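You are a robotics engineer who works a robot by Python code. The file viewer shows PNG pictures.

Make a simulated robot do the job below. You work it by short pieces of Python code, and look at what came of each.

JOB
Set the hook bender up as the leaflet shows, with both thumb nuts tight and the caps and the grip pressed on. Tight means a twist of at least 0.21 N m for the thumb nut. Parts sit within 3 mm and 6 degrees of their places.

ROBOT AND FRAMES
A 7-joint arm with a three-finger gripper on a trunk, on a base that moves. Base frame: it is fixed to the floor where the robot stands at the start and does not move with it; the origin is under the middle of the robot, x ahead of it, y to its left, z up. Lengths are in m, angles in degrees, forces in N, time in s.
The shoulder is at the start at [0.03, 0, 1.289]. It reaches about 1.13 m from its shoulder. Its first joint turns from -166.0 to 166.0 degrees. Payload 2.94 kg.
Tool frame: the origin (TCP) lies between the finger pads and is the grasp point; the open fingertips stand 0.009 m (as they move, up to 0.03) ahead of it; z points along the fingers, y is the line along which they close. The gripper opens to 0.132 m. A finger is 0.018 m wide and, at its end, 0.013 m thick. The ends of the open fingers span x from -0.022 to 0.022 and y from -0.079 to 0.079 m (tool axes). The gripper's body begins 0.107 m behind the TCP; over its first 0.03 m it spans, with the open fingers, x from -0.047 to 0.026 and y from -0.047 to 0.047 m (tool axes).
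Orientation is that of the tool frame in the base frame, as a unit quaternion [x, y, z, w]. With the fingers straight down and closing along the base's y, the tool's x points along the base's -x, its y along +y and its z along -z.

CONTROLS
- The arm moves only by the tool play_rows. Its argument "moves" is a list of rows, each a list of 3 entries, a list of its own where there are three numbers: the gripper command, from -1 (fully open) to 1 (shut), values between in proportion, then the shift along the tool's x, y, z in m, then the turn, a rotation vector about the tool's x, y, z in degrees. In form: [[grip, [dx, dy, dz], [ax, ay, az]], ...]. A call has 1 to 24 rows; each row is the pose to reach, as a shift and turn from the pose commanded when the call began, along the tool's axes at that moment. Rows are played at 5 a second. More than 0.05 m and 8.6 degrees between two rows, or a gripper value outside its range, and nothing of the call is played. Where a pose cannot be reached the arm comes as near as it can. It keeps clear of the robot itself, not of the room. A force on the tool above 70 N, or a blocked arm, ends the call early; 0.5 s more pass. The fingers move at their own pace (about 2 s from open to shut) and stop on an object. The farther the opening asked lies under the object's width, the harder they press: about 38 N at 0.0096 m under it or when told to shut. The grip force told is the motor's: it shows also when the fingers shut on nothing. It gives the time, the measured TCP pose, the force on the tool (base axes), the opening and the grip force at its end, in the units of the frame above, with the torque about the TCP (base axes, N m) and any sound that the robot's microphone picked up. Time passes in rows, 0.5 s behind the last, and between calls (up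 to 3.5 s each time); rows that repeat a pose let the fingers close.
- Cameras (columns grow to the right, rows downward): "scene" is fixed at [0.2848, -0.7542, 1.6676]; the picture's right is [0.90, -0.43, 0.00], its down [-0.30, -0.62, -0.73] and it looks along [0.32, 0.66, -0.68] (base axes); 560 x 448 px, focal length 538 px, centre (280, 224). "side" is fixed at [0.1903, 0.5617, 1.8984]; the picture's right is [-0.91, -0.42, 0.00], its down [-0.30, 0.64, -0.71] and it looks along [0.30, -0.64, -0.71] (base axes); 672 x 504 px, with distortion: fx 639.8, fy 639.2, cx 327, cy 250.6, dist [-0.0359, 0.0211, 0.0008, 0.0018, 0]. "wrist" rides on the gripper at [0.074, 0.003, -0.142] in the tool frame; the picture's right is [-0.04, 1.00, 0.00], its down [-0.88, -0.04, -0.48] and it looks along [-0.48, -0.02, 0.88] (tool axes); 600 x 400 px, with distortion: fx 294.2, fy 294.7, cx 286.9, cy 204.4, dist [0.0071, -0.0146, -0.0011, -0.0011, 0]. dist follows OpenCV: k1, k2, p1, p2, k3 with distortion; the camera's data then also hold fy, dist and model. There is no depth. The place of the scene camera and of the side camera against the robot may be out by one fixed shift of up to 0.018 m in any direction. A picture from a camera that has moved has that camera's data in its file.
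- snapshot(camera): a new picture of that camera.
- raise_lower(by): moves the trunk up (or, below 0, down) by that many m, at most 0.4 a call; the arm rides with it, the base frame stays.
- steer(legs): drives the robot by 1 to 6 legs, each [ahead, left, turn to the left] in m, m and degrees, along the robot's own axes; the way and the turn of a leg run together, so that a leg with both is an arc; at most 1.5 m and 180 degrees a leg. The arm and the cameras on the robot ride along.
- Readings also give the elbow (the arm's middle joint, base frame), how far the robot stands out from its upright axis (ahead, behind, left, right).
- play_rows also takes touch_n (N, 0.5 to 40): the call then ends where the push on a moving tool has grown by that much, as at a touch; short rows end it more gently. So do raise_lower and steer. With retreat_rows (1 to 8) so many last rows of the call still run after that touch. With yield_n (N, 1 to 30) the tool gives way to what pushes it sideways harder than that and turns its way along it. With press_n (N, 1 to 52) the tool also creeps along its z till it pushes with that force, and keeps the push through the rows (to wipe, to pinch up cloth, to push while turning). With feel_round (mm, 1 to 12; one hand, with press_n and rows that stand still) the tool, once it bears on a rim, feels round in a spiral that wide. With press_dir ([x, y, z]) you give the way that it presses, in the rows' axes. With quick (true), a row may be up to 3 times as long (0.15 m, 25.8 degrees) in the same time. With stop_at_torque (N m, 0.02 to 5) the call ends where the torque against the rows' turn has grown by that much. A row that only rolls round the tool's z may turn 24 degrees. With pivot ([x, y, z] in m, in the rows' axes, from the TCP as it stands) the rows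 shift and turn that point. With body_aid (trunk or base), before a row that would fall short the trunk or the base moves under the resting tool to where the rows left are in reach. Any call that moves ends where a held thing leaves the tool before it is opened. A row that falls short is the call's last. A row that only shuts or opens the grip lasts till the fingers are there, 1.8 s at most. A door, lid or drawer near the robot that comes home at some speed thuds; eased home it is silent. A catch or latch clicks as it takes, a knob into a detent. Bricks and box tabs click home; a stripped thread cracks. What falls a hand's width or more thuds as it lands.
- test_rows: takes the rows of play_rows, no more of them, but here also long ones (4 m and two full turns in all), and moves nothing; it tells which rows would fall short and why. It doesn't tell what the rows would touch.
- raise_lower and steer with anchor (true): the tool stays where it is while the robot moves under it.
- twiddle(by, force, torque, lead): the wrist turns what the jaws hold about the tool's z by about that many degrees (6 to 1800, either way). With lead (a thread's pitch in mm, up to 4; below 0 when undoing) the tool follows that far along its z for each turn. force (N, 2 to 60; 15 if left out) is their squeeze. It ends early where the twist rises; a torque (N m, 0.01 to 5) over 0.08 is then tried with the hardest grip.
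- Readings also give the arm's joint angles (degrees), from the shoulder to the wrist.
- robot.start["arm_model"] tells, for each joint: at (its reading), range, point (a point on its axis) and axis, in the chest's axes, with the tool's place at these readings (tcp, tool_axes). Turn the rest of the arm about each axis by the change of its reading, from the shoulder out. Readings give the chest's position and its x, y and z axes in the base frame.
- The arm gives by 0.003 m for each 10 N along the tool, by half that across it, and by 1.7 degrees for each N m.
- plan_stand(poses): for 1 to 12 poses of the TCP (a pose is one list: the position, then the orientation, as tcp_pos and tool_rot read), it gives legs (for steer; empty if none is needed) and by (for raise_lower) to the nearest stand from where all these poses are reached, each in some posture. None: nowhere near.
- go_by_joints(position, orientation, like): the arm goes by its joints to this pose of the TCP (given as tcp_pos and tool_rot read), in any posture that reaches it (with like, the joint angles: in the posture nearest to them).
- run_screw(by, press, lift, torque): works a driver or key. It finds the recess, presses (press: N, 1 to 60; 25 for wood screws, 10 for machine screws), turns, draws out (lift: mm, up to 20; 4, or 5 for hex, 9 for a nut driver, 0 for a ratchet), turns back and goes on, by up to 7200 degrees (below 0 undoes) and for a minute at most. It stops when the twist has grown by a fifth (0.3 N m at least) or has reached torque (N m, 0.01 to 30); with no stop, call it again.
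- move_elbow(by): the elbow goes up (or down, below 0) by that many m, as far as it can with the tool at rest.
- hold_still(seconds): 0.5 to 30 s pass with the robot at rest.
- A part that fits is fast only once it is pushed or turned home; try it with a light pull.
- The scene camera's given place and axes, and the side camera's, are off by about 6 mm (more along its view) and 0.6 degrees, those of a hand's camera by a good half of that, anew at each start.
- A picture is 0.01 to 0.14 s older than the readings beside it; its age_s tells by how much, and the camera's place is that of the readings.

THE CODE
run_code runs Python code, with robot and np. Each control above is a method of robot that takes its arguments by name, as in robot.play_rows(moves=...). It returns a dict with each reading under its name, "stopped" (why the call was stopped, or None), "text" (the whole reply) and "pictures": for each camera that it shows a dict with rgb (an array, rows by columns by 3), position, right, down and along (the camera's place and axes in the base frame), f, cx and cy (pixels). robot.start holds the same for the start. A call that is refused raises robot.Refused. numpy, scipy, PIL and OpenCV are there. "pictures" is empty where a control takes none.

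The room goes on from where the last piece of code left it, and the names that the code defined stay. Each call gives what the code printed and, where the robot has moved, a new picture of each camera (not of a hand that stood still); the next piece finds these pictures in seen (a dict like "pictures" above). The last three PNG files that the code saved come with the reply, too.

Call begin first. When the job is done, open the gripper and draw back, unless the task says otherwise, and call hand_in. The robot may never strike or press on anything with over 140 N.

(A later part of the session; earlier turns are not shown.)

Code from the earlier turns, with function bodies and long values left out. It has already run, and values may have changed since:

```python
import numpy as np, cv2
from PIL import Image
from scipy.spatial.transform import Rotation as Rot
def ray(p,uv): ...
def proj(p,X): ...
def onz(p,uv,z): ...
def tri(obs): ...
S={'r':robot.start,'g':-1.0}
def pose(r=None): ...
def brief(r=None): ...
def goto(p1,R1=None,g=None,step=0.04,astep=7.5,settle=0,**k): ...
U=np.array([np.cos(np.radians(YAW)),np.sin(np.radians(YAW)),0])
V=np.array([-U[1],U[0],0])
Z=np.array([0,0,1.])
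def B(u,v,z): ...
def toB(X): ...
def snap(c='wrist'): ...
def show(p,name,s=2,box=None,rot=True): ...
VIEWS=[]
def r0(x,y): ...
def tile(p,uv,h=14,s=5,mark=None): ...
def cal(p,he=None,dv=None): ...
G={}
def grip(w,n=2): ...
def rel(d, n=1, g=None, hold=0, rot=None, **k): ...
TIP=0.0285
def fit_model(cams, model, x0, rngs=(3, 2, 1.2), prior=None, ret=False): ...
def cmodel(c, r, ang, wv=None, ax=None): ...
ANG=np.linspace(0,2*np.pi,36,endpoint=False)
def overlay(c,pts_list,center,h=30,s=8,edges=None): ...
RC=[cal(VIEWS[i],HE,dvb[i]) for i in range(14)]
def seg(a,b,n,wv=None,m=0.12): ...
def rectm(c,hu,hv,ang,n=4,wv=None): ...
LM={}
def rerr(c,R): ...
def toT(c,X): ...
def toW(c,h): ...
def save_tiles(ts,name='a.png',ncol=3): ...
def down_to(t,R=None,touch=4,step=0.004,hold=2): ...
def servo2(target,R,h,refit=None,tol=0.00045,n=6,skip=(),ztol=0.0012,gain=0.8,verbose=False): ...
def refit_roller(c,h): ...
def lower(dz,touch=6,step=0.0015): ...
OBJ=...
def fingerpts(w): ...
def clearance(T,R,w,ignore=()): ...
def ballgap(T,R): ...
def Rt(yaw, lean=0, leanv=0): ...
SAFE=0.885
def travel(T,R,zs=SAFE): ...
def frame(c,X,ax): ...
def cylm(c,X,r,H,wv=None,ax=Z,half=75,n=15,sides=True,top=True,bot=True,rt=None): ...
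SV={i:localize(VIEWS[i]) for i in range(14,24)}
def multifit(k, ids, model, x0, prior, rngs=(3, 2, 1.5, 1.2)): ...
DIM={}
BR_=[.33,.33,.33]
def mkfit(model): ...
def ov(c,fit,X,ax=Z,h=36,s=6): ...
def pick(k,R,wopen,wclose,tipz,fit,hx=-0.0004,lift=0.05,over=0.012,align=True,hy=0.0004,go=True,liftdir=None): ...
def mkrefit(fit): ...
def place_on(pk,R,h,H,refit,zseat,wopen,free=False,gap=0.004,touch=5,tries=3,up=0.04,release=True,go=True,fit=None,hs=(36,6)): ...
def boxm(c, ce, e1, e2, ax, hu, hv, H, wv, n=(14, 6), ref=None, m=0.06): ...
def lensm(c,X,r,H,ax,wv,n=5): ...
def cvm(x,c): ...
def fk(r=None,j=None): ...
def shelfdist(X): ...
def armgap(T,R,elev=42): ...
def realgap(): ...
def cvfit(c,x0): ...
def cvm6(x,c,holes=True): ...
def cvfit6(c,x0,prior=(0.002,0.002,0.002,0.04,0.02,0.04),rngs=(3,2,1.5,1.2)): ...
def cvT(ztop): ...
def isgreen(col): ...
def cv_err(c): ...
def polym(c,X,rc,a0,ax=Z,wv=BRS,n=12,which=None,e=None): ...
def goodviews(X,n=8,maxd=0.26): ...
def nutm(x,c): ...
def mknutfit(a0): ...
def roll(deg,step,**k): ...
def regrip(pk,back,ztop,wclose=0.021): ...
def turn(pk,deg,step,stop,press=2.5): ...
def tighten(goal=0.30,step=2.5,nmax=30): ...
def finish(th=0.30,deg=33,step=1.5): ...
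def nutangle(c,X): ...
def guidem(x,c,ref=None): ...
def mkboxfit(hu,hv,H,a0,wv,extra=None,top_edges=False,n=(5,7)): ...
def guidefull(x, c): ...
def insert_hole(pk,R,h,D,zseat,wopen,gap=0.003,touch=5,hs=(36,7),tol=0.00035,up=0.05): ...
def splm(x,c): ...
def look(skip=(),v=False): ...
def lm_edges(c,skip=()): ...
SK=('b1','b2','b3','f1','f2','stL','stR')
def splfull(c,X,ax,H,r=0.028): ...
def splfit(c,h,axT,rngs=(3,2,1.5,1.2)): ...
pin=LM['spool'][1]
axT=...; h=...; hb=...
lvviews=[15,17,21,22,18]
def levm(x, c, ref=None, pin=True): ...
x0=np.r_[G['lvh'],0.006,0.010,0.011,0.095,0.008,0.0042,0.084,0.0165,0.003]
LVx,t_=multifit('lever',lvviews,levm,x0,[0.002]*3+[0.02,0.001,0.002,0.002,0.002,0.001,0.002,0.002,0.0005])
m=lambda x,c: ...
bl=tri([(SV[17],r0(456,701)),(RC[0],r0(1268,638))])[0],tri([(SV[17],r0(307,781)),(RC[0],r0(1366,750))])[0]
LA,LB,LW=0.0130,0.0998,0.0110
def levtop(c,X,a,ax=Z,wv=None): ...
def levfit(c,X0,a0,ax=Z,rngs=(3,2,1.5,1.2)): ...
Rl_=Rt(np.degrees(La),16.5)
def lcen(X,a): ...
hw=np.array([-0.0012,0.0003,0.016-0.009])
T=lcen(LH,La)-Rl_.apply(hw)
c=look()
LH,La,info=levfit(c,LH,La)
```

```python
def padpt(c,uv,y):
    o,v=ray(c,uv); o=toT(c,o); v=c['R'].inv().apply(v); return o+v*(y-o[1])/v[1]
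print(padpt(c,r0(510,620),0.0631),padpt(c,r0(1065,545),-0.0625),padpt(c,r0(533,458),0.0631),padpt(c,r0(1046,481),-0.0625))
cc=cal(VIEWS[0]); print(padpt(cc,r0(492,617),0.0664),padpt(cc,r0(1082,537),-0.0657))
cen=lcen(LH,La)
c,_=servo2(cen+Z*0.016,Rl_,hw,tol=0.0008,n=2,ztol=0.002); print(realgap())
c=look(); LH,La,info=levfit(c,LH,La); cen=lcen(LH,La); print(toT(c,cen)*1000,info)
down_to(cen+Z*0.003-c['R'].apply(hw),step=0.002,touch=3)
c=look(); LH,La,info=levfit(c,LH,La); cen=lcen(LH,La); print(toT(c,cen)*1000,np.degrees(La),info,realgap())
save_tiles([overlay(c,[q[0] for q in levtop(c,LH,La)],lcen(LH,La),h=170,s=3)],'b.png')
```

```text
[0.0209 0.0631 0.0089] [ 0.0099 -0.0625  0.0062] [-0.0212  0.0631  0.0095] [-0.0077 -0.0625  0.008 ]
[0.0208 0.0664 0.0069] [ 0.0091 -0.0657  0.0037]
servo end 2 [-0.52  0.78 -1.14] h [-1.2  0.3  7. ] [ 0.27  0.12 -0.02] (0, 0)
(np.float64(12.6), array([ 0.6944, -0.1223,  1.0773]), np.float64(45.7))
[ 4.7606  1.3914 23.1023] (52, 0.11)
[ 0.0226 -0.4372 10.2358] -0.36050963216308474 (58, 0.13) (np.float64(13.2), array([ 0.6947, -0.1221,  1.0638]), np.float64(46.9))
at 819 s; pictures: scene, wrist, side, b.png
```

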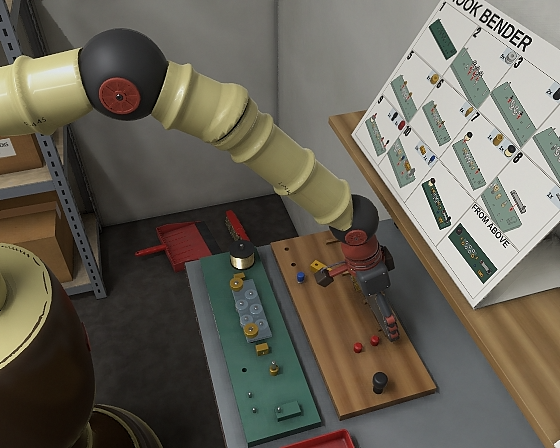

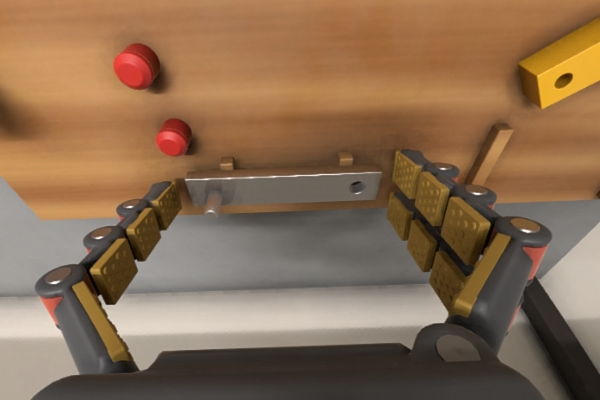

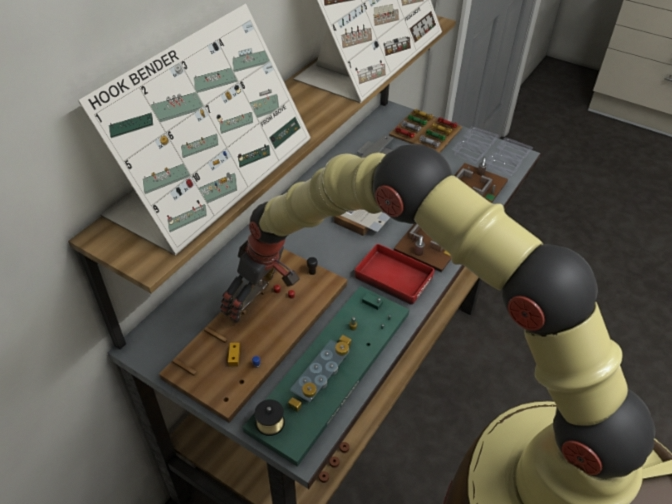

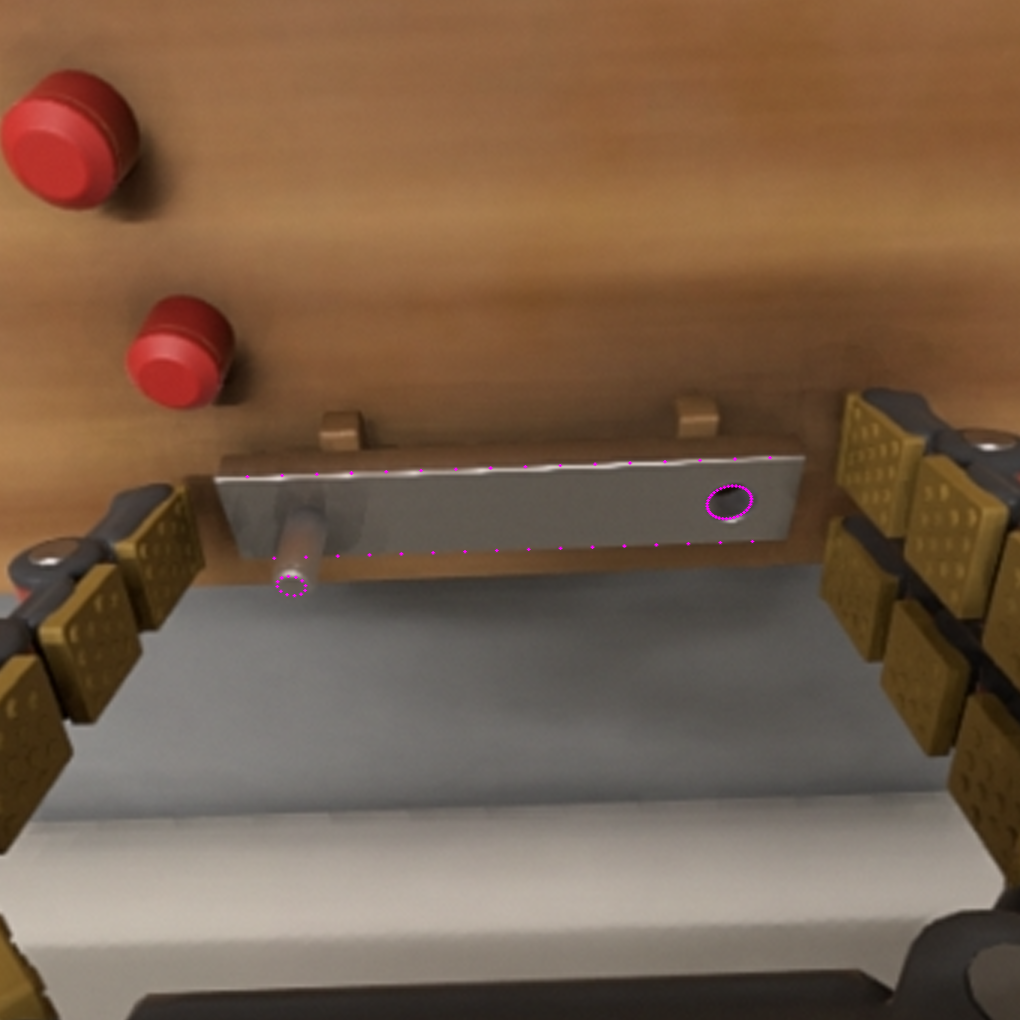

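```python
rel(B(0.0005,-0.0007,0),1,hold=2); grip(0.1185,3)
st=lower(0.009,touch=2.5,step=0.001); c=look(); LH,La,info=levfit(c,LH,La); cen=lcen(LH,La); print('at touch',toT(c,cen)*1000,toB(c['T']),S['r']['gripper_width'])
ht=toT(c,cen); want=np.array([-0.0010,0.0003,ht[2]+0.003])
rel(c['R'].apply(ht-want),1,hold=2)
grip(0.102,5); brief()
c=look(); LH1,La,info=levfit(c,LH,La); print(toT(c,lcen(LH1,La))*1000,np.degrees(La),info)
# depth from the apparent size too
def lev6(c,x):
    X=toW(c,x[:3]); Rr=c['R']*Rot.from_rotvec(x[3:6])*RLV0; e1,e2,ax=Rr.as_matrix().T
    return [seg(X+e1*LW-e2*LB,X+e1*LW+e2*LA,16,None,0.06),seg(X-e1*LW+e2*LA,X-e1*LW-e2*LB,16,None,0.06),cmodel(X,0.00434,ANG,BR_,(e1,e2)),cmodel(X-e2*0.0839+ax*0.0186,0.0026,ANG[::2],None,(e1,e2))]
e1=np.cos(La)*U+np.sin(La)*V; RLV0=c['R'].inv()*Rot.from_matrix(np.c_[e1,np.cross(Z,e1),Z]); LX=np.r_[toT(c,LH1),0,0,0]
def levfit6(c,x0,pz=0.0005):
    x,info=fit_model([c],lambda x,cc:lev6(cc,x),x0,rngs=(2.5,1.5,1.2),prior=[0.002,0.002,pz,0.01,0.03,0.02]); print('lever',(x[:3]*1000).round(2),np.degrees(x[3:]).round(2),info); return x
levfit6(c,LX,0.003)
ts=[overlay(c,[q[0] for q in lev6(c,LX)],lcen(LH1,La),h=125,s=3)]
rel([0,0,0.012],4,hold=3); brief(); print(S['r']['mean force'],realgap())
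c=look(); levfit6(c,LX); ts.append(overlay(c,[q[0] for q in lev6(c,LX)],toW(c,toT(S['c'],c['T'])+np.array([0,0,0.008])),h=125,s=3)); save_tiles(ts)
```

```text
lower 9.0 touch z 0.8008 F [0.0, 0.7, 1.0] T [0.08, -0.02, 0.0] w 0.1186 [] stopped in row 8: the force on the tool changed by as much as was asked; the commanded pose now lies on the row's line, as far along as the tool got
at touch [-1.2657  0.2391  4.1954] [ 0.7706 -0.1238  0.8006] 0.1186
t=825.2 p [ 0.7443 -0.2356  0.8038] z [ 0.281 -0.043 -0.959] yaw -8.5 F [0.2, -0.6, 0.7] T [-0.09, 0.02, -0.05] w 0.1128 37.5 stop None
[-0.5547 -0.341   7.3287] -0.27936089168019057 (67, 0.16)
lever [-1.34 43.39  8.55] [ 0.16 -0.14  0.01] (76, 0.1)
t=827.0 p [ 0.7448 -0.235   0.8183] z [ 0.282 -0.048 -0.958] yaw -8.4 F [0.0, -0.5, 3.8] T [-0.14, 0.08, -0.01] w 0.1019 1.8 stop None
[-0.11, 0.14, 1.27] (np.float64(12.7), array([ 0.6943, -0.1213,  1.075 ]), np.float64(45.9))
lever [-0.62 42.28  7.28] [-0.05  4.43 -0.02] (18, 0.12)
at 827 s; pictures: scene, wrist, side, a.png
```

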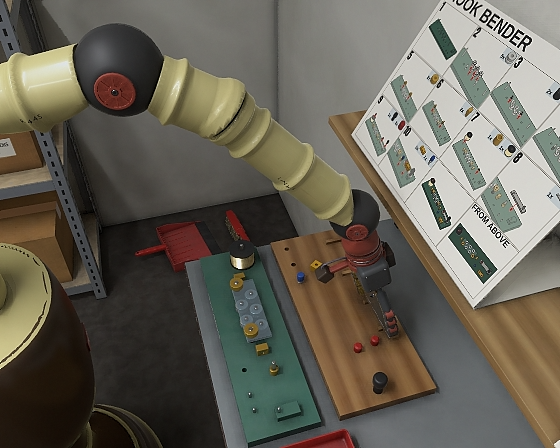

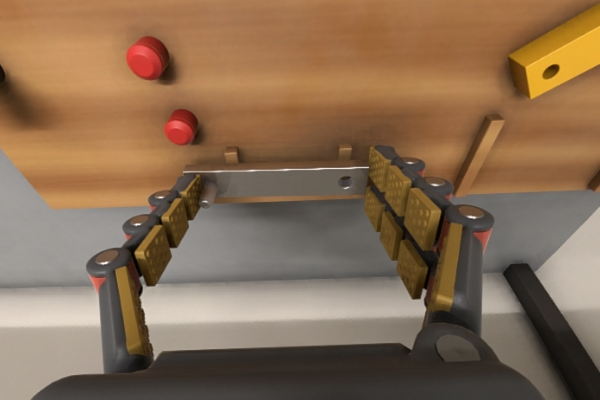

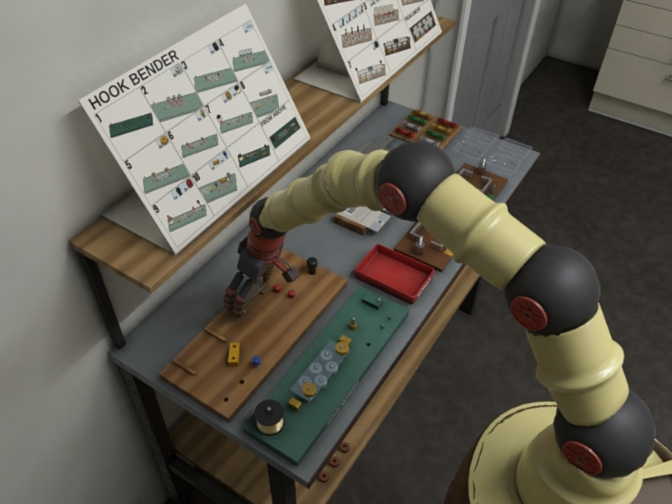

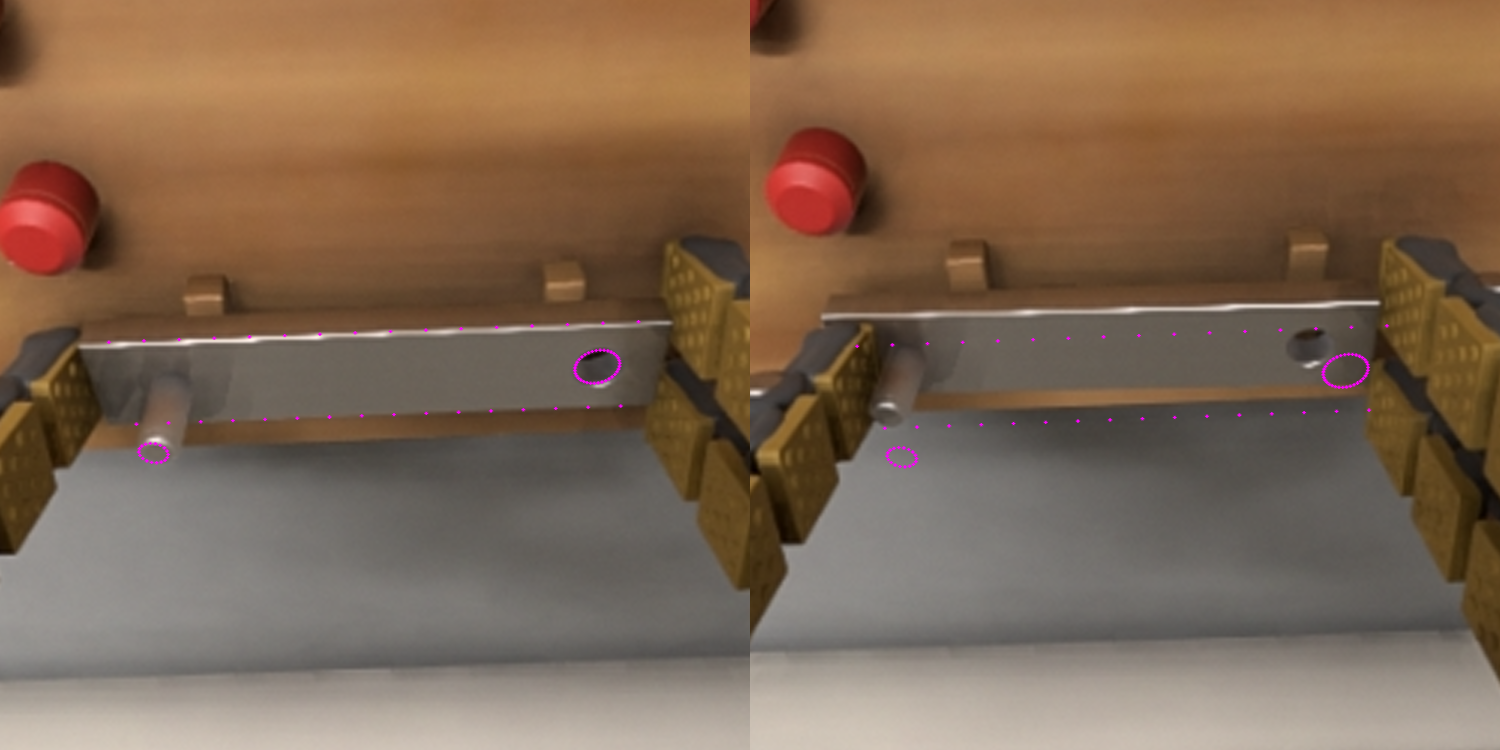

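```python
rel(B(-0.002,0,0.02),4,hold=2); brief(); print(realgap())
c=look(); X0=LH1+V*-0.004
LH,La,info=levfit(c,X0,La,rngs=(6,4,2,1.5,1.2)); print(toB(LH),np.degrees(La),info)
ts=[overlay(c,[q[0] for q in levtop(c,LH,La)],lcen(LH,La),h=125,s=4)]
cs_=snap('scene'); cd=snap('side'); X=c['T']
Image.fromarray(np.hstack([tile(cs_,proj(cs_,X)[0],50,7),tile(cd,proj(cd,X)[0],50,7)])).save('b.png')
save_tiles(ts)
# finger geometry from the stored picture at the grip
cg=cal(VIEWS[-3]); show(cg,'c.png',5,box=(130,130,460,280))
```

```text
t=827.6 p [ 0.7439 -0.2353  0.8181] z [ 0.28  -0.05  -0.959] yaw -8.5 F [0.0, 0.3, 2.0] T [-0.07, 0.05, -0.05] w 0.1012 0.8 stop stopped in row 2: the held thing left the tool; the commanded pose is now the measured one
(np.float64(13.4), array([ 0.6936, -0.1213,  1.0749]), np.float64(45.9))
[ 0.7757 -0.0862  0.7969] 0.6042255603813707 (65, 0.22)
at 828 s; pictures: scene, wrist, side, b.png, a.png, c.png
```

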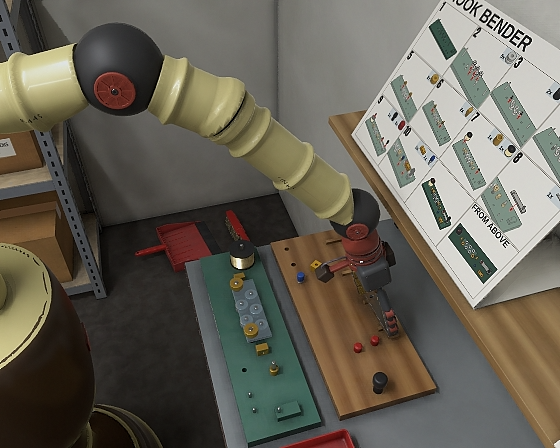

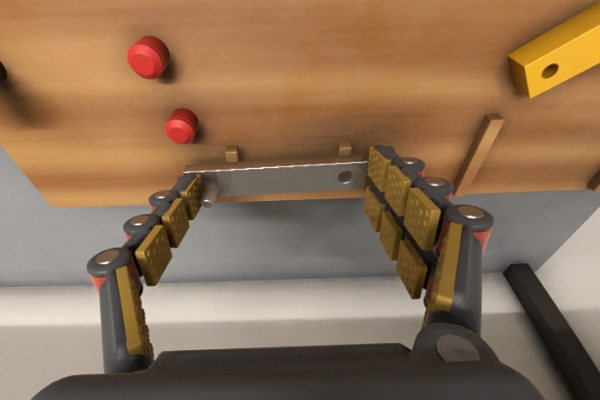

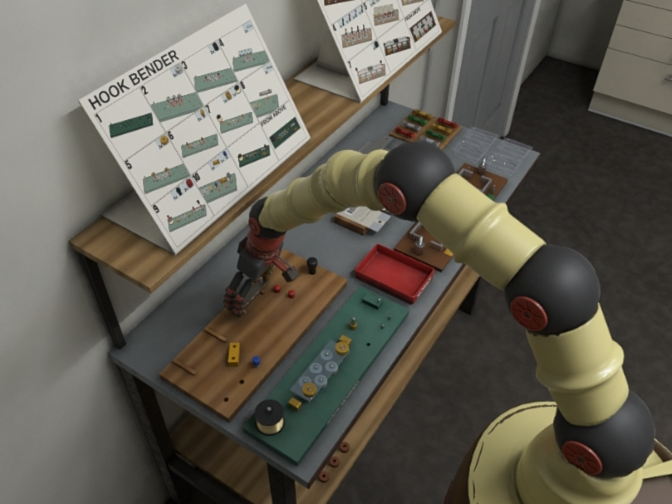

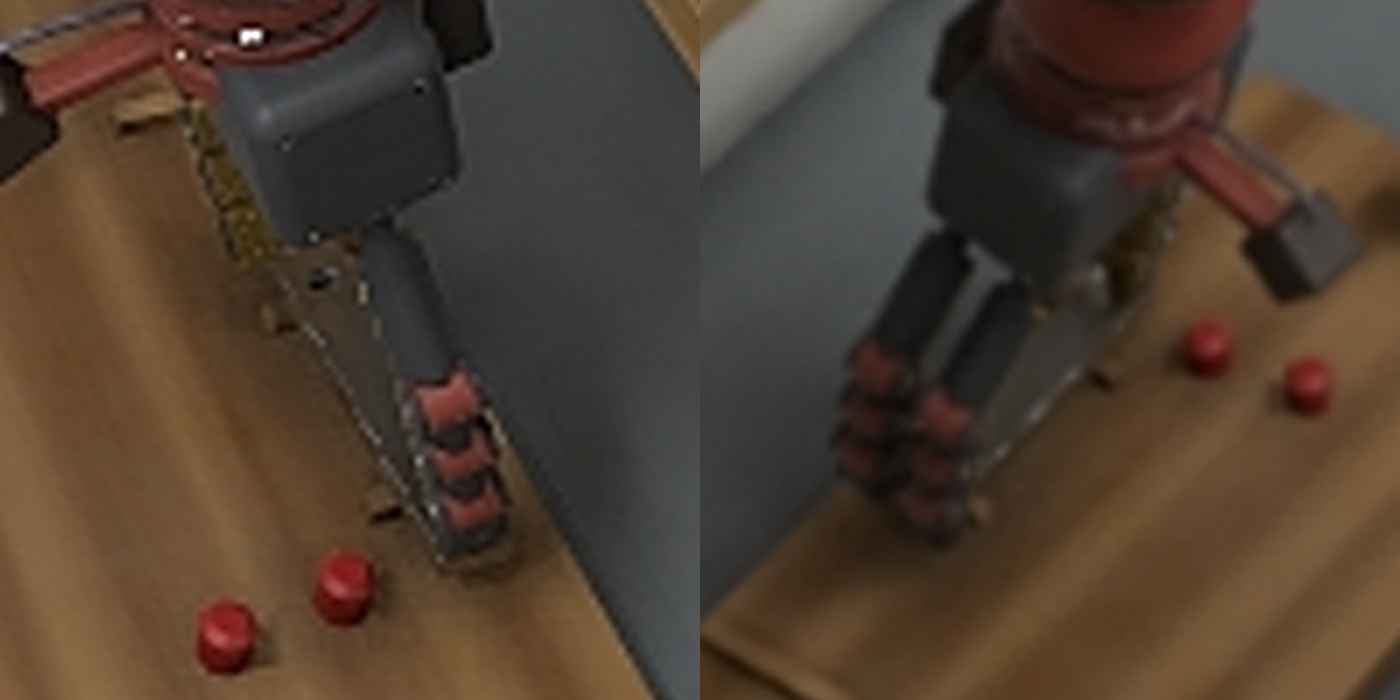

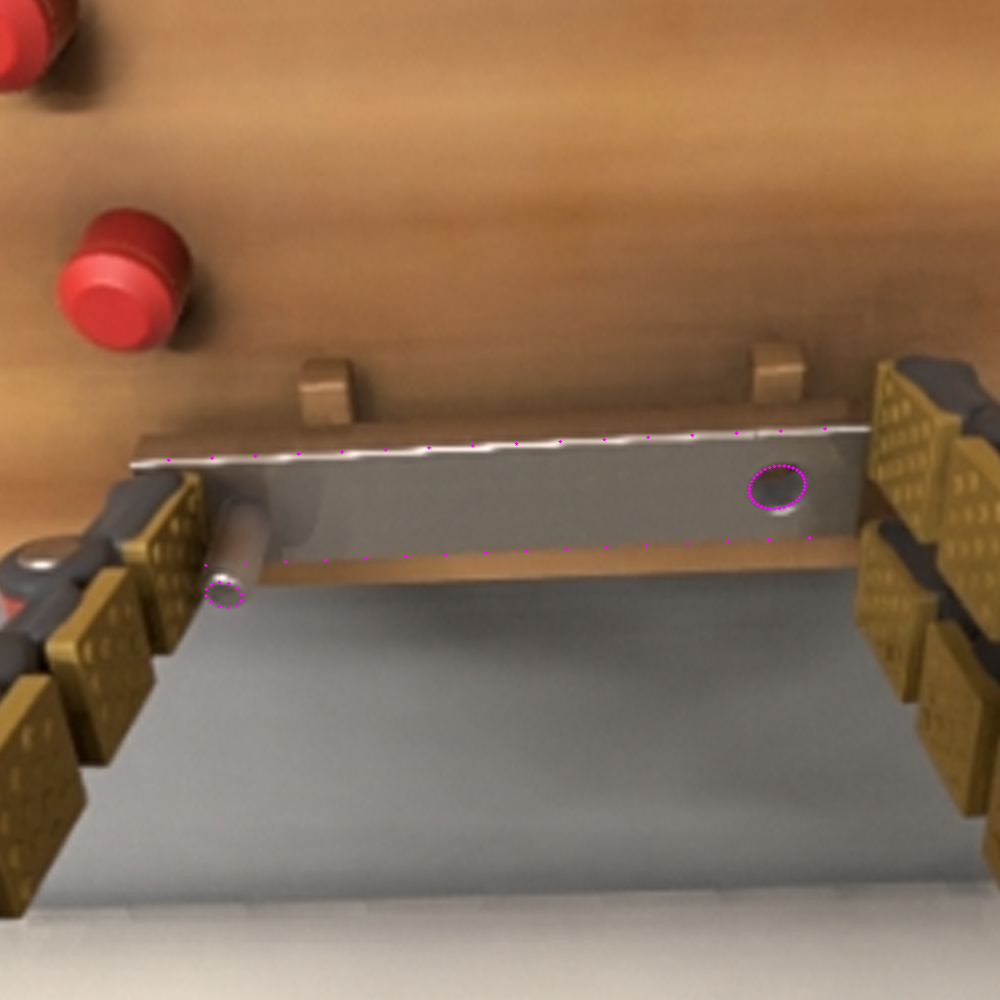

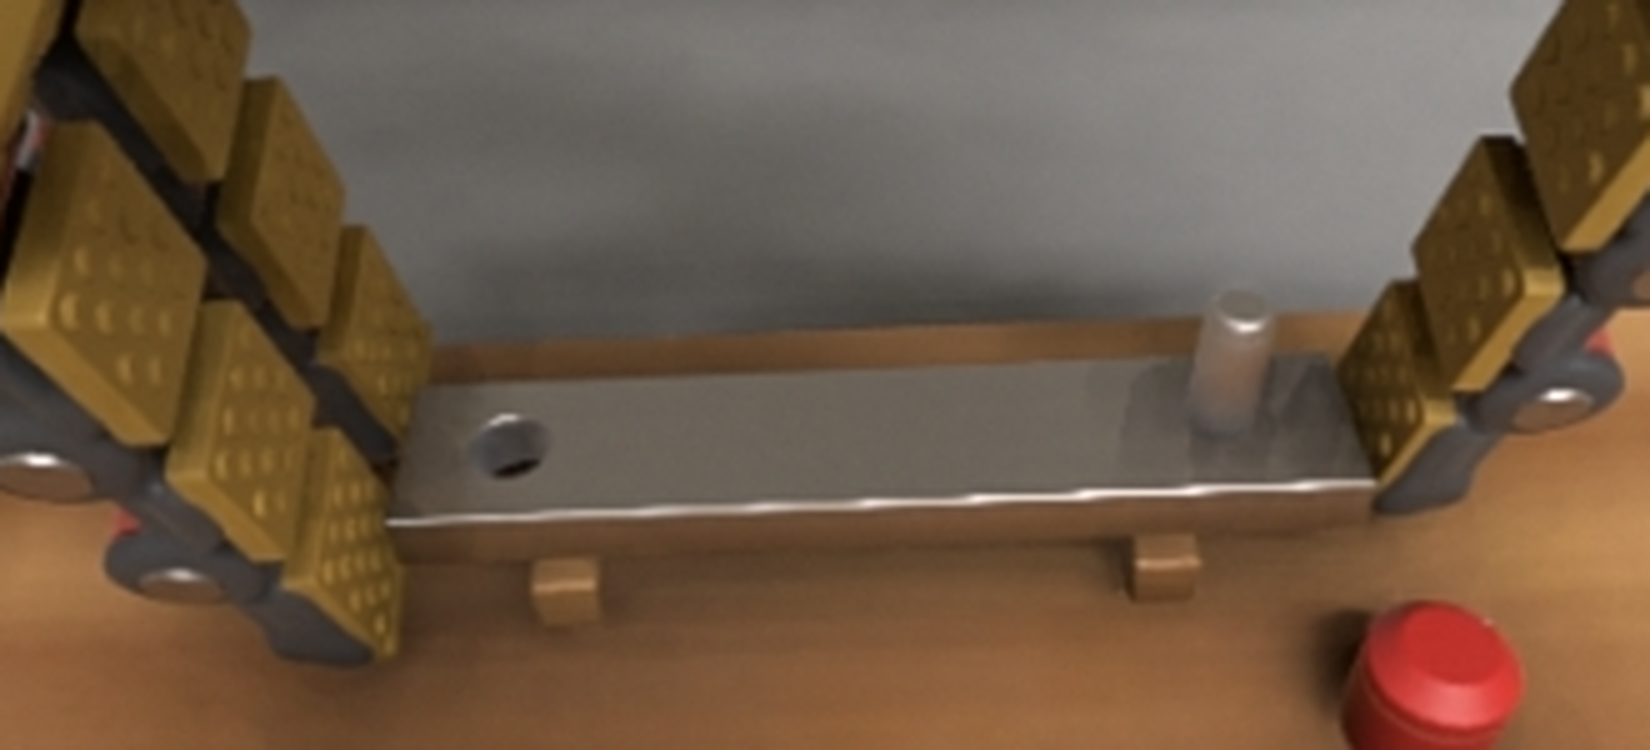

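```python
rel(B(-0.002,0,0.02),4,hold=2); brief()
c=look(); LH,La,info=levfit(c,LH,La,rngs=(4,2,1.5,1.2)); print(toB(LH),np.degrees(La),info)
cg=cal(VIEWS[-2]); 
for px in [(327,390),(778,372)]:
    uv=proj(cg,lcen(LH,La))[0]+(np.array(px)/4-125); print('batten',toB(onz(cg,uv,0.789)))
p,R=pose(); goto(B(0.68,-0.125,0.875),R,step=0.02); grip(0.034,3)
Rl2=Rt(-90+np.degrees(La),16)
goto(B(0.68,-0.125,0.875),Rl2)
hw=np.array([-0.002,0.0,TIP-0.0082]); T=lcen(LH,La)-Rl2.apply(hw)
# keep the lever's mid-height between the pads
hw[1]=0.0003+0.004*np.sin(np.radians(16)); T=lcen(LH,La)-Rl2.apply(hw)
print(toB(T),ballgap(T,Rl2),ballgap(T+Z*0.03,Rl2),clearance(T,Rl2,0.030,[k for k in OBJ if k.startswith('lv') or k=='bat3']))
goto(T-Rl2.apply([0,0,0.03]),Rl2,step=0.012,settle=2); print(realgap()); brief()
c=look(); LH,La,info=levfit(c,LH,La); print(toB(LH),np.degrees(La),info,c['info'])
save_tiles([overlay(c,[q[0] for q in levtop(c,LH,La)],lcen(LH,La),h=130,s=4)],'b.png')
```

```text
t=829.1 p [ 0.7422 -0.235   0.8354] z [ 0.28  -0.049 -0.959] yaw -8.5 F [0.5, 0.2, -0.5] T [0.02, 0.02, 0.01] w 0.1012 0.0 stop None
[ 0.7743 -0.0858  0.7969] 1.6264646476218603 (75, 0.14)
batten [ 0.7592 -0.1546  0.789 ]
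batten [ 0.7592 -0.086   0.789 ]
[ 0.7686 -0.1272  0.816 ] 13.3 14.5 (np.float64(36.4), 'c2', np.float64(0.3))
(np.float64(23.1), array([ 0.6849, -0.1285,  1.1033]), np.float64(45.0))
t=837.7 p [ 0.7316 -0.2378  0.8456] z [ 0.269 -0.037 -0.963] yaw -96.6 F [0.1, 0.2, 0.0] T [0.01, -0.02, -0.01] w 0.0336 0.0 stop None
[ 0.7742 -0.0862  0.7969] 1.4408436943681862 (73, 0.14) (0, 0)
at 838 s; pictures: scene, wrist, side, b.png
```

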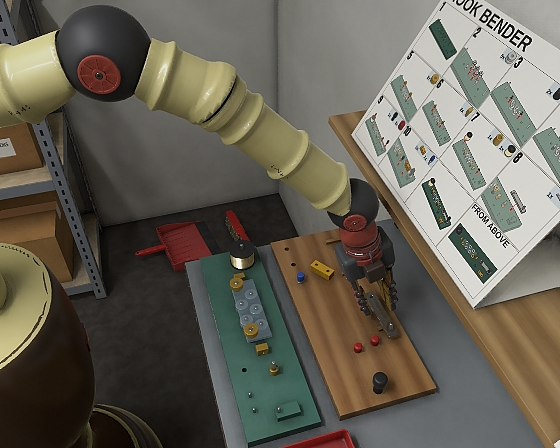

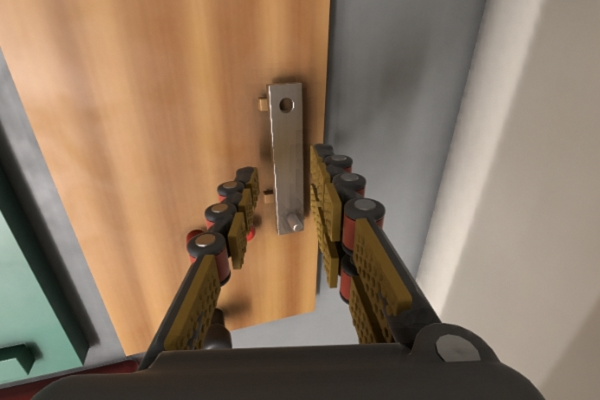

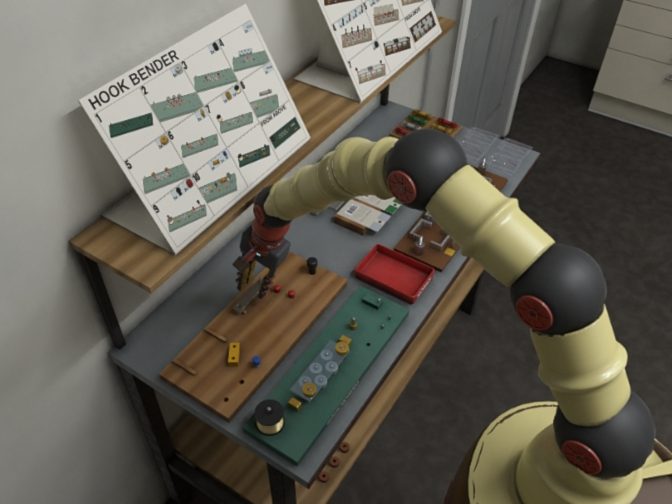

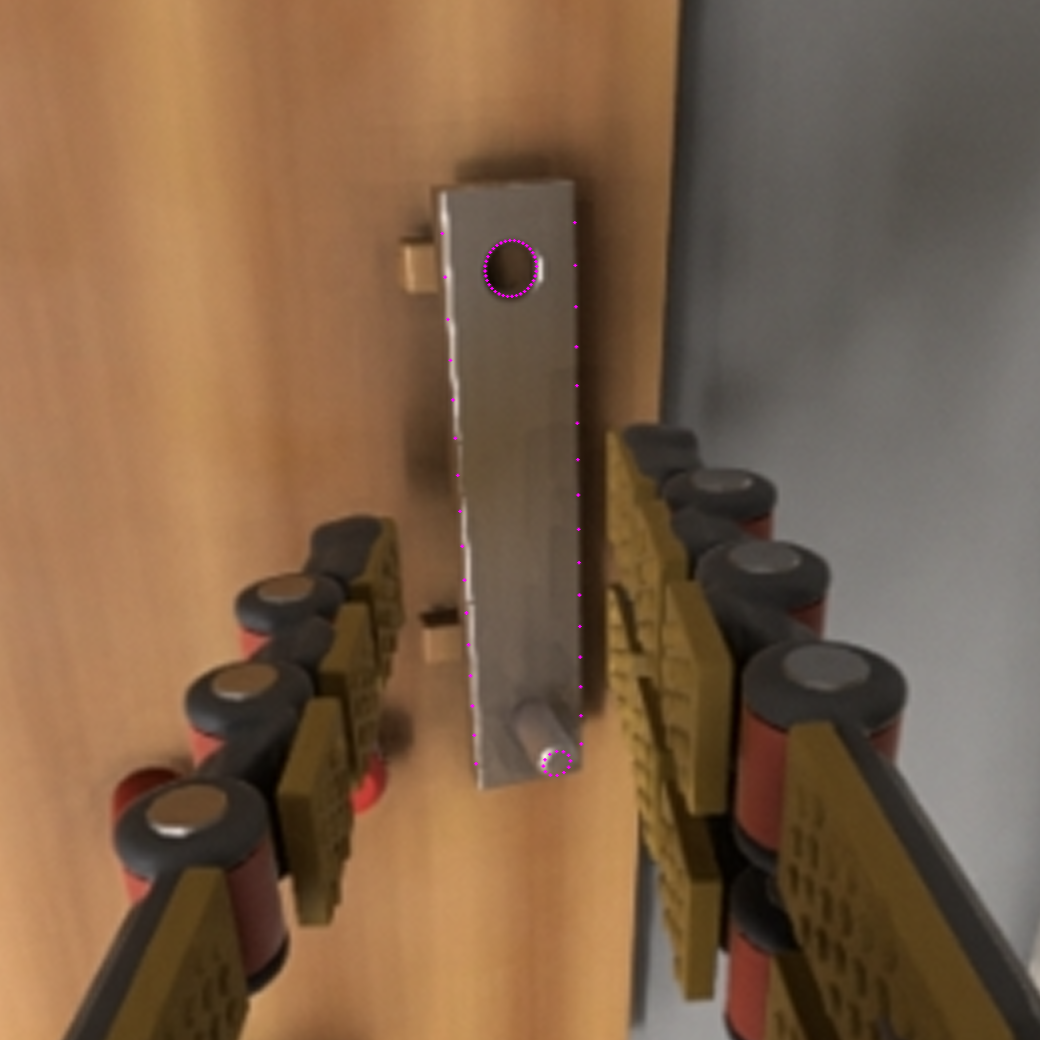

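```python
grip(0.030,3); hw[1]=0.0011
cen=lcen(LH,La); zt=Rl2.apply([0,0,1])
c,_=servo2(cen-zt*0.014,Rl2,hw,tol=0.0007,n=3,ztol=0.002)
c=look(); LH,La,info=levfit(c,LH,La); cen=lcen(LH,La); print(toT(c,cen)*1000)
down_to(cen-zt*0.002-c['R'].apply(hw),step=0.002,touch=3)
c=look(); LH,La,info=levfit(c,LH,La); ht=toT(c,lcen(LH,La)); print(ht*1000,realgap())
rel(c['R'].apply([0,(ht[1]-hw[1])*0.8,0]),1,hold=1)
r=rel(zt*0.006,6,hold=1,touch_n=2.5); print(r['text'].split('\n')[-1])
c=look(); LH,La,info=levfit(c,LH,La); ht=toT(c,lcen(LH,La)); print('touch',ht*1000,realgap())
rel(c['R'].apply([0,(ht[1]-hw[1])*0.8,-0.0006]),1,hold=2)
c=look(); LH,La,info=levfit(c,LH,La); ht=toT(c,lcen(LH,La)); print('ready',ht*1000)
e1=np.cos(La)*U+np.sin(La)*V; RLV0=c['R'].inv()*Rot.from_matrix(np.c_[e1,np.cross(Z,e1),Z]); LX=np.r_[toT(c,LH),0,0,0]
ts=[overlay(c,[q[0] for q in lev6(c,LX)],toW(c,hw),h=110,s=3)]
grip(0.016,5); brief(); print(S['r']['mean force'])
def levfit6(c,x0,pz=0.0005,rngs=(2.5,1.5,1.2),pr=0.1):
    x,info=fit_model([c],lambda x,cc:lev6(cc,x),x0,rngs=rngs,prior=[0.002,0.002,pz,0.01,pr,0.02])
    Rr=c['R']*Rot.from_rotvec(x[3:6])*RLV0; e1,e2,ax=Rr.as_matrix().T
    print('lever',(x[:3]*1000).round(2),np.degrees(x[3:]).round(2),'yaw %.2f pitch %.2f roll %.2f'%(np.degrees(np.arctan2(e1@V,e1@U)),np.degrees(e2[2]),np.degrees(e1[2])),info); return x
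c=look(); LX1=levfit6(c,LX); ts.append(overlay(c,[q[0] for q in lev6(c,LX1)],toW(c,hw),h=110,s=3)); save_tiles(ts)
```

```text
servo end 3 [-1.02  0.14  0.52] h [-2.   1.1 20.3] [-0.19  0.15 -0.13] (0, 0)
[-1.665   1.0332 33.7474]
[-2.0188  1.3832 22.994 ] (np.float64(14.0), array([ 0.693 , -0.1288,  1.0757]), np.float64(46.4))
stopped in row 6: the force on the tool changed by as much as was asked; the commanded pose now lies on the row's line, as far along as the tool got
touch [-2.5073  0.1819 18.8461] (np.float64(11.6), array([ 0.6954, -0.128 ,  1.0724]), np.float64(46.4))
ready [-2.413   0.9676 19.1867]
t=848.2 p [ 0.7421 -0.2389  0.8136] z [ 0.275 -0.044 -0.96 ] yaw -96.7 F [0.0, 0.0, 0.7] T [0.01, 0.01, -0.05] w 0.0233 22.7 stop None
[0.01, 0.28, 0.21]
lever [41.    1.11 18.16] [ 0.15  0.85 -0.2 ] yaw 1.86 pitch 0.30 roll -0.12 (74, 0.15)
at 848 s; pictures: scene, wrist, side, a.png
```

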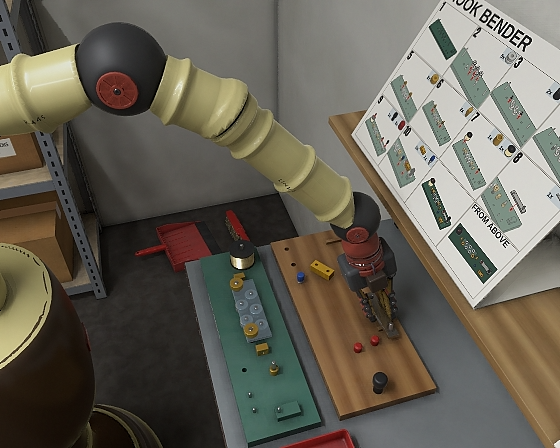

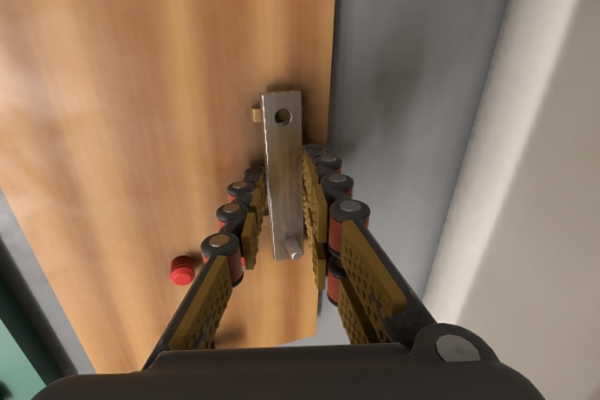

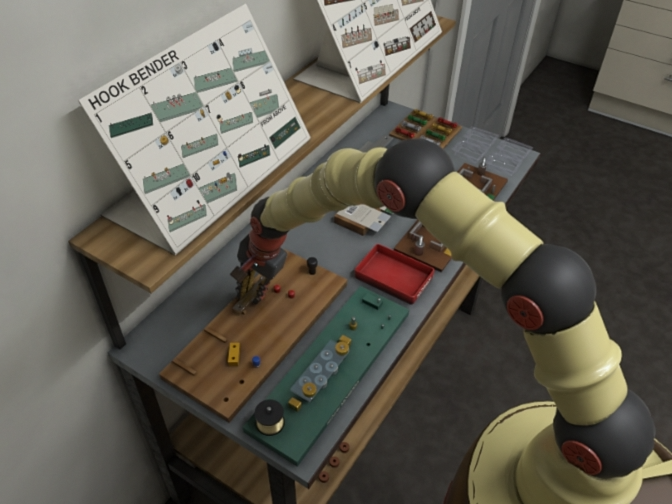

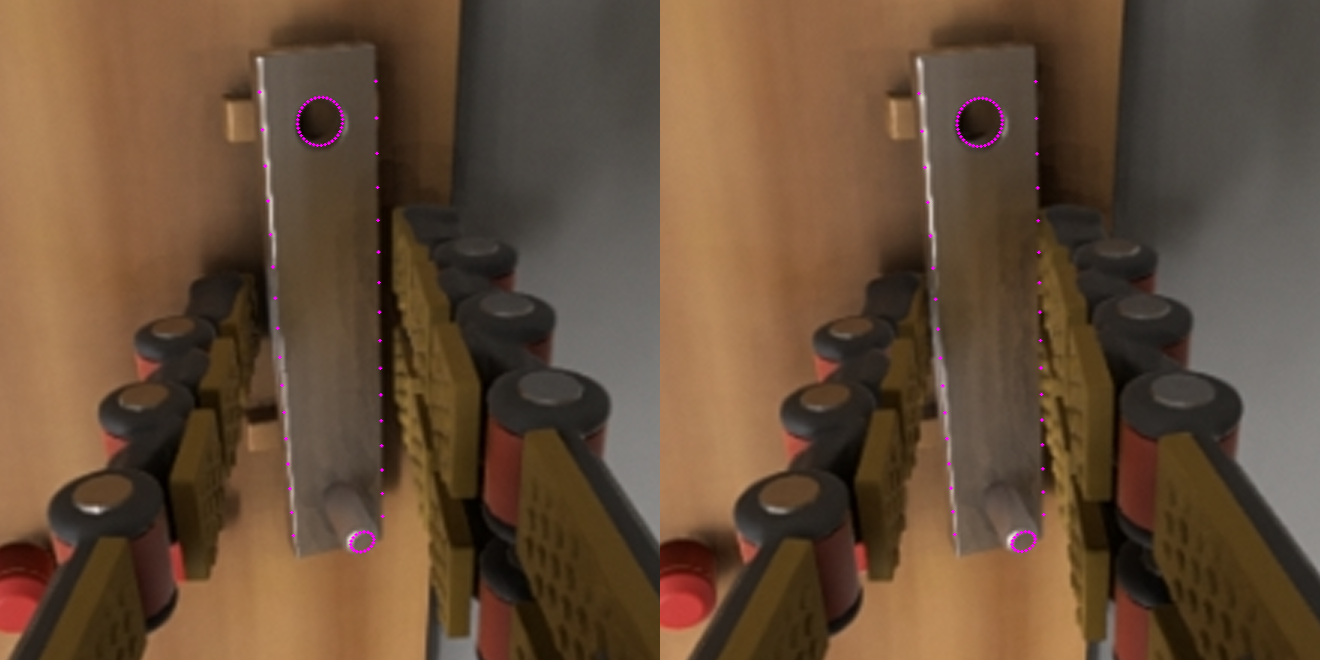

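```python
print(LX, LX1, RLV0.as_matrix())
```

```text
[0.041  0.0012 0.0191 0.     0.     0.    ] [ 0.041   0.0011  0.0182  0.0026  0.0148 -0.0034] [[-0.0033  1.     -0.0042]
 [ 0.9605  0.0043  0.2783]
 [ 0.2783 -0.0031 -0.9605]]
at 848 s; pictures: none, as the robot has not moved
```

```python
print({k:(v[0],toB(v[1]).round(4),v[2:] ) for k,v in LM.items()})
print(OBJ); print(DIM); print(SK, SAFE)
```

```text
{'stL': ('pin', array([0.517 , 0.0144, 0.82  ]), (np.float64(0.0030012127552062665),)), 'stR': ('pin', array([ 0.5164, -0.1052,  0.8199]), (np.float64(0.002994370592275562),)), 'spool': ('pin', array([0.5498, 0.1013, 0.8326]), (0.0031,)), 'piv': ('pin', array([ 0.5372, -0.1852,  0.8147]), (np.float64(0.0030786132506460742),)), 'b1': ('pin', array([ 0.5415, -0.0057,  0.801 ]), (np.float64(0.0030814187732950238),)), 'b2': ('pin', array([ 0.5414, -0.0456,  0.8008]), (np.float64(0.0030635480386265145),)), 'b3': ('pin', array([ 0.5411, -0.0855,  0.8008]), (np.float64(0.0030521539113036794),)), 'f1': ('pin', array([ 0.5165, -0.0255,  0.8008]), (np.float64(0.003080149163550471),)), 'f2': ('pin', array([ 0.5163, -0.0654,  0.8007]), (np.float64(0.0030398203810179957),)), 'y1': ('pin', array([ 0.4832, -0.2199,  0.7926]), (np.float64(0.0019821402159114015),)), 'y2': ('pin', array([ 0.483 , -0.2499,  0.7924]), (np.float64(0.0020024359868432194),)), 'stop': ('pin', array([ 0.5219, -0.2691,  0.8066]), (np.float64(0.002079647848053002),)), 'rnd': ('hole', array([ 0.4865, -0.165 ,  0.7809]), (np.float64(0.004488221063003974),))}
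{'c1': (array([ 0.704 , -0.1866]), 0.0075, np.float64(0.7952936601411662)), 'c2': (array([ 0.7415, -0.181 ]), 0.0075, np.float64(0.7951775788372888)), 'grip': (array([ 0.7065, -0.2738]), 0.012, np.float64(0.8189392234649878)), 'blue': (array([0.6545, 0.009 ]), 0.007, np.float64(0.802961558001713)), 'yb1': (array([0.6977, 0.0305]), 0.012, 0.797), 'yb2': (array([0.7146, 0.0059]), 0.0135, np.float64(0.797179309512649)), 'ybm': (array([0.7061, 0.0182]), 0.011, 0.797), 'lv0': (array([ 0.775, -0.078]), 0.0125, 0.797), 'lv1': (array([ 0.775 , -0.0904]), 0.0125, 0.797), 'lv2': (array([ 0.775 , -0.1029]), 0.0125, 0.797), 'lv3': (array([ 0.775 , -0.1153]), 0.0125, 0.797), 'lv4': (array([ 0.775 , -0.1277]), 0.0125, 0.797), 'lv5': (array([ 0.775 , -0.1401]), 0.0125, 0.797), 'lv6': (array([ 0.775 , -0.1526]), 0.0125, 0.797), 'lv7': (array([ 0.775, -0.165]), 0.0125, 0.797), 'lvp': (array([ 0.7751, -0.1637]), 0.004, 0.814), 'PstL': (array([0.517 , 0.0144]), np.float64(0.004001212755206266), np.float64(0.8200341289021611)), 'PstR': (array([ 0.5164, -0.1052]), np.float64(0.0039943705922755625), np.float64(0.8198783350683843)), 'Pspool': (array([0.55  , 0.1016]), np.float64(0.004380404036910061), np.float64(0.8324903793841537)), 'Ppiv': (array([ 0.5372, -0.1852]), np.float64(0.004078613250646074), np.float64(0.8147056873064799)), 'Pb1': (array([ 0.5415, -0.0057]), np.float64(0.004081418773295023), np.float64(0.8009685339690277)), 'Pb2': (array([ 0.5414, -0.0456]), np.float64(0.0040635480386265145), np.float64(0.8007568979095427)), 'Pb3': (array([ 0.5411, -0.0855]), np.float64(0.004052153911303679), np.float64(0.8008149154650911)), 'Pf1': (array([ 0.5165, -0.0255]), np.float64(0.004080149163550471), np.float64(0.8008356677875902)), 'Pf2': (array([ 0.5163, -0.0654]), np.float64(0.004039820381017996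), np.float64(0.8006989066245057)), 'Py1': (array([ 0.4832, -0.2199]), np.float64(0.0029821402159114015), np.float64(0.7925748464437716)), 'Py2': (array([ 0.483 , -0.2499]), np.float64(0.0030024359868432195), np.float64(0.7923892617694233)), 'Pstop': (array([ 0.5219, -0.2691]), np.float64(0.003079647848053002), np.float64(0.8065852364590821)), 'Rb2': (array([ 0.5414, -0.0456]), 0.013, 0.7945), 'Rb3': (array([ 0.5411, -0.0855]), 0.013, 0.7945), 'Rb1': (array([ 0.5415, -0.0057]), 0.013, 0.7945), 'Rf1': (array([ 0.5165, -0.0255]), 0.013, 0.7945), 'Rf2': (array([ 0.5163, -0.0654]), 0.013, 0.7945), 'SpR': (array([ 0.5164, -0.1052]), 0.0075, 0.796), 'SpL': (array([0.517 , 0.0144]), 0.0075, 0.796), 'cover0_0': (array([ 0.5172, -0.1075]), 0.012, 0.8015), 'cover0_1': (array([ 0.5412, -0.1075]), 0.012, 0.8015), 'cover1_0': (array([ 0.5172, -0.0992]), 0.012, 0.8015), 'cover1_1': (array([ 0.5412, -0.0992]), 0.012, 0.8015), 'cover2_0': (array([ 0.5172, -0.091 ]), 0.012, 0.8015), 'cover2_1': (array([ 0.5412, -0.091 ]), 0.012, 0.8015), 'cover3_0': (array([ 0.5172, -0.0827]), 0.012, 0.8015), 'cover3_1': (array([ 0.5412, -0.0827]), 0.012, 0.8015), 'cover4_0': (array([ 0.5172, -0.0744]), 0.012, 0.8015), 'cover4_1': (array([ 0.5412, -0.0744]), 0.012, 0.8015), 'cover5_0': (array([ 0.5172, -0.0662]), 0.012, 0.8015), 'cover5_1': (array([ 0.5412, -0.0662]), 0.012, 0.8015), 'cover6_0': (array([ 0.5172, -0.0579]), 0.012, 0.8015), 'cover6_1': (array([ 0.5412, -0.0579]), 0.012, 0.8015), 'cover7_0': (array([ 0.5172, -0.0496]), 0.012, 0.8015), 'cover7_1': (array([ 0.5412, -0.0496]), 0.012, 0.8015), 'cover8_0': (array([ 0.5172, -0.0414]), 0.012, 0.8015), 'cover8_1': (array([ 0.5412, -0.0414]), 0.012, 0.8015), 'cover9_0': (array([ 0.5172, -0.0331]), 0.012, 0.8015), 'cover9_1': (array([ 0.5412, -0.0331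]), 0.012, 0.8015), 'cover10_0': (array([ 0.5172, -0.0248]), 0.012, 0.8015), 'cover10_1': (array([ 0.5412, -0.0248]), 0.012, 0.8015), 'cover11_0': (array([ 0.5172, -0.0166]), 0.012, 0.8015), 'cover11_1': (array([ 0.5412, -0.0166]), 0.012, 0.8015), 'cover12_0': (array([ 0.5172, -0.0083]), 0.012, 0.8015), 'cover12_1': (array([ 0.5412, -0.0083]), 0.012, 0.8015), 'cover13_0': (array([ 0.5172, -0.    ]), 0.012, 0.8015), 'cover13_1': (array([ 0.5412, -0.    ]), 0.012, 0.8015), 'cover14_0': (array([0.5172, 0.0082]), 0.012, 0.8015), 'cover14_1': (array([0.5412, 0.0082]), 0.012, 0.8015), 'cover15_0': (array([0.5172, 0.0165]), 0.012, 0.8015), 'cover15_1': (array([0.5412, 0.0165]), 0.012, 0.8015), 'NutR': (array([ 0.5164, -0.1052]), 0.0142, 0.817), 'bat1': (array([0.7455, 0.097 ]), 0.004, 0.789), 'bat2': (array([ 0.7455, -0.002 ]), 0.004, 0.789), 'NutL': (array([0.517 , 0.0144]), 0.0142, 0.817), 'GL': (array([0.5295, 0.0472]), 0.012, 0.8), 'GR': (array([ 0.5287, -0.1382]), 0.012, 0.8), 'bat3': (array([ 0.759, -0.153]), 0.004, 0.789), 'Bush': (array([ 0.5372, -0.1852]), 0.008, 0.7955), 'Spool': (array([0.5498, 0.1013]), 0.028, 0.822)}
{'sp1': array([ 0.6309, -0.1872,  0.7958,  0.0074,  0.0141]), 'sp2': array([ 0.6378, -0.13  ,  0.7959,  0.0074,  0.0142]), 'c1': array([ 0.6686, -0.2867,  0.7943,  0.0078,  0.0123]), 'c2': array([ 0.7058, -0.2873,  0.7951,  0.0076,  0.0133]), 'bush': array([ 0.695 , -0.2486,  0.7948,  0.008 ,  0.0042]), 'n1': array([ 0.6896, -0.2012,  0.7956,  0.014 ,  0.0125]), 'spl': array([ 0.717 , -0.3647,  0.8212,  0.0281,  0.0043,  0.0378])}
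('b1', 'b2', 'b3', 'f1', 'f2', 'stL', 'stR') 0.885
at 848 s; pictures: none, as the robot has not moved
```

```python
print('gap',realgap())
rel(Z*0.008-U*0.001,4,hold=2); brief(); print('gap',realgap())
c=look(); LX2=levfit6(c,LX1)
X=toW(c,LX2[:3]); print(toB(X))
Image.fromarray(overlay(c,[q[0] for q in lev6(c,LX2)],X-V*0.035,h=110,s=4)).save('a.png')
```

```text
gap (np.float64(13.3), array([ 0.6938, -0.1263,  1.0708]), np.float64(46.7))
t=849.5 p [ 0.7409 -0.2382  0.8231] z [ 0.275 -0.044 -0.96 ] yaw -96.7 F [0.0, -0.4, -0.7] T [0.02, 0.0, -0.01] w 0.0233 22.6 stop None
gap (np.float64(14.9), array([ 0.6921, -0.1259,  1.0802]), np.float64(46.2))
lever [40.8   1.07 18.06] [-3.06  1.35 -0.91] yaw 2.68 pitch 0.53 roll 3.14 (74, 0.2)
[ 0.7728 -0.0865  0.8058]
at 850 s; pictures: scene, wrist, side, a.png
```

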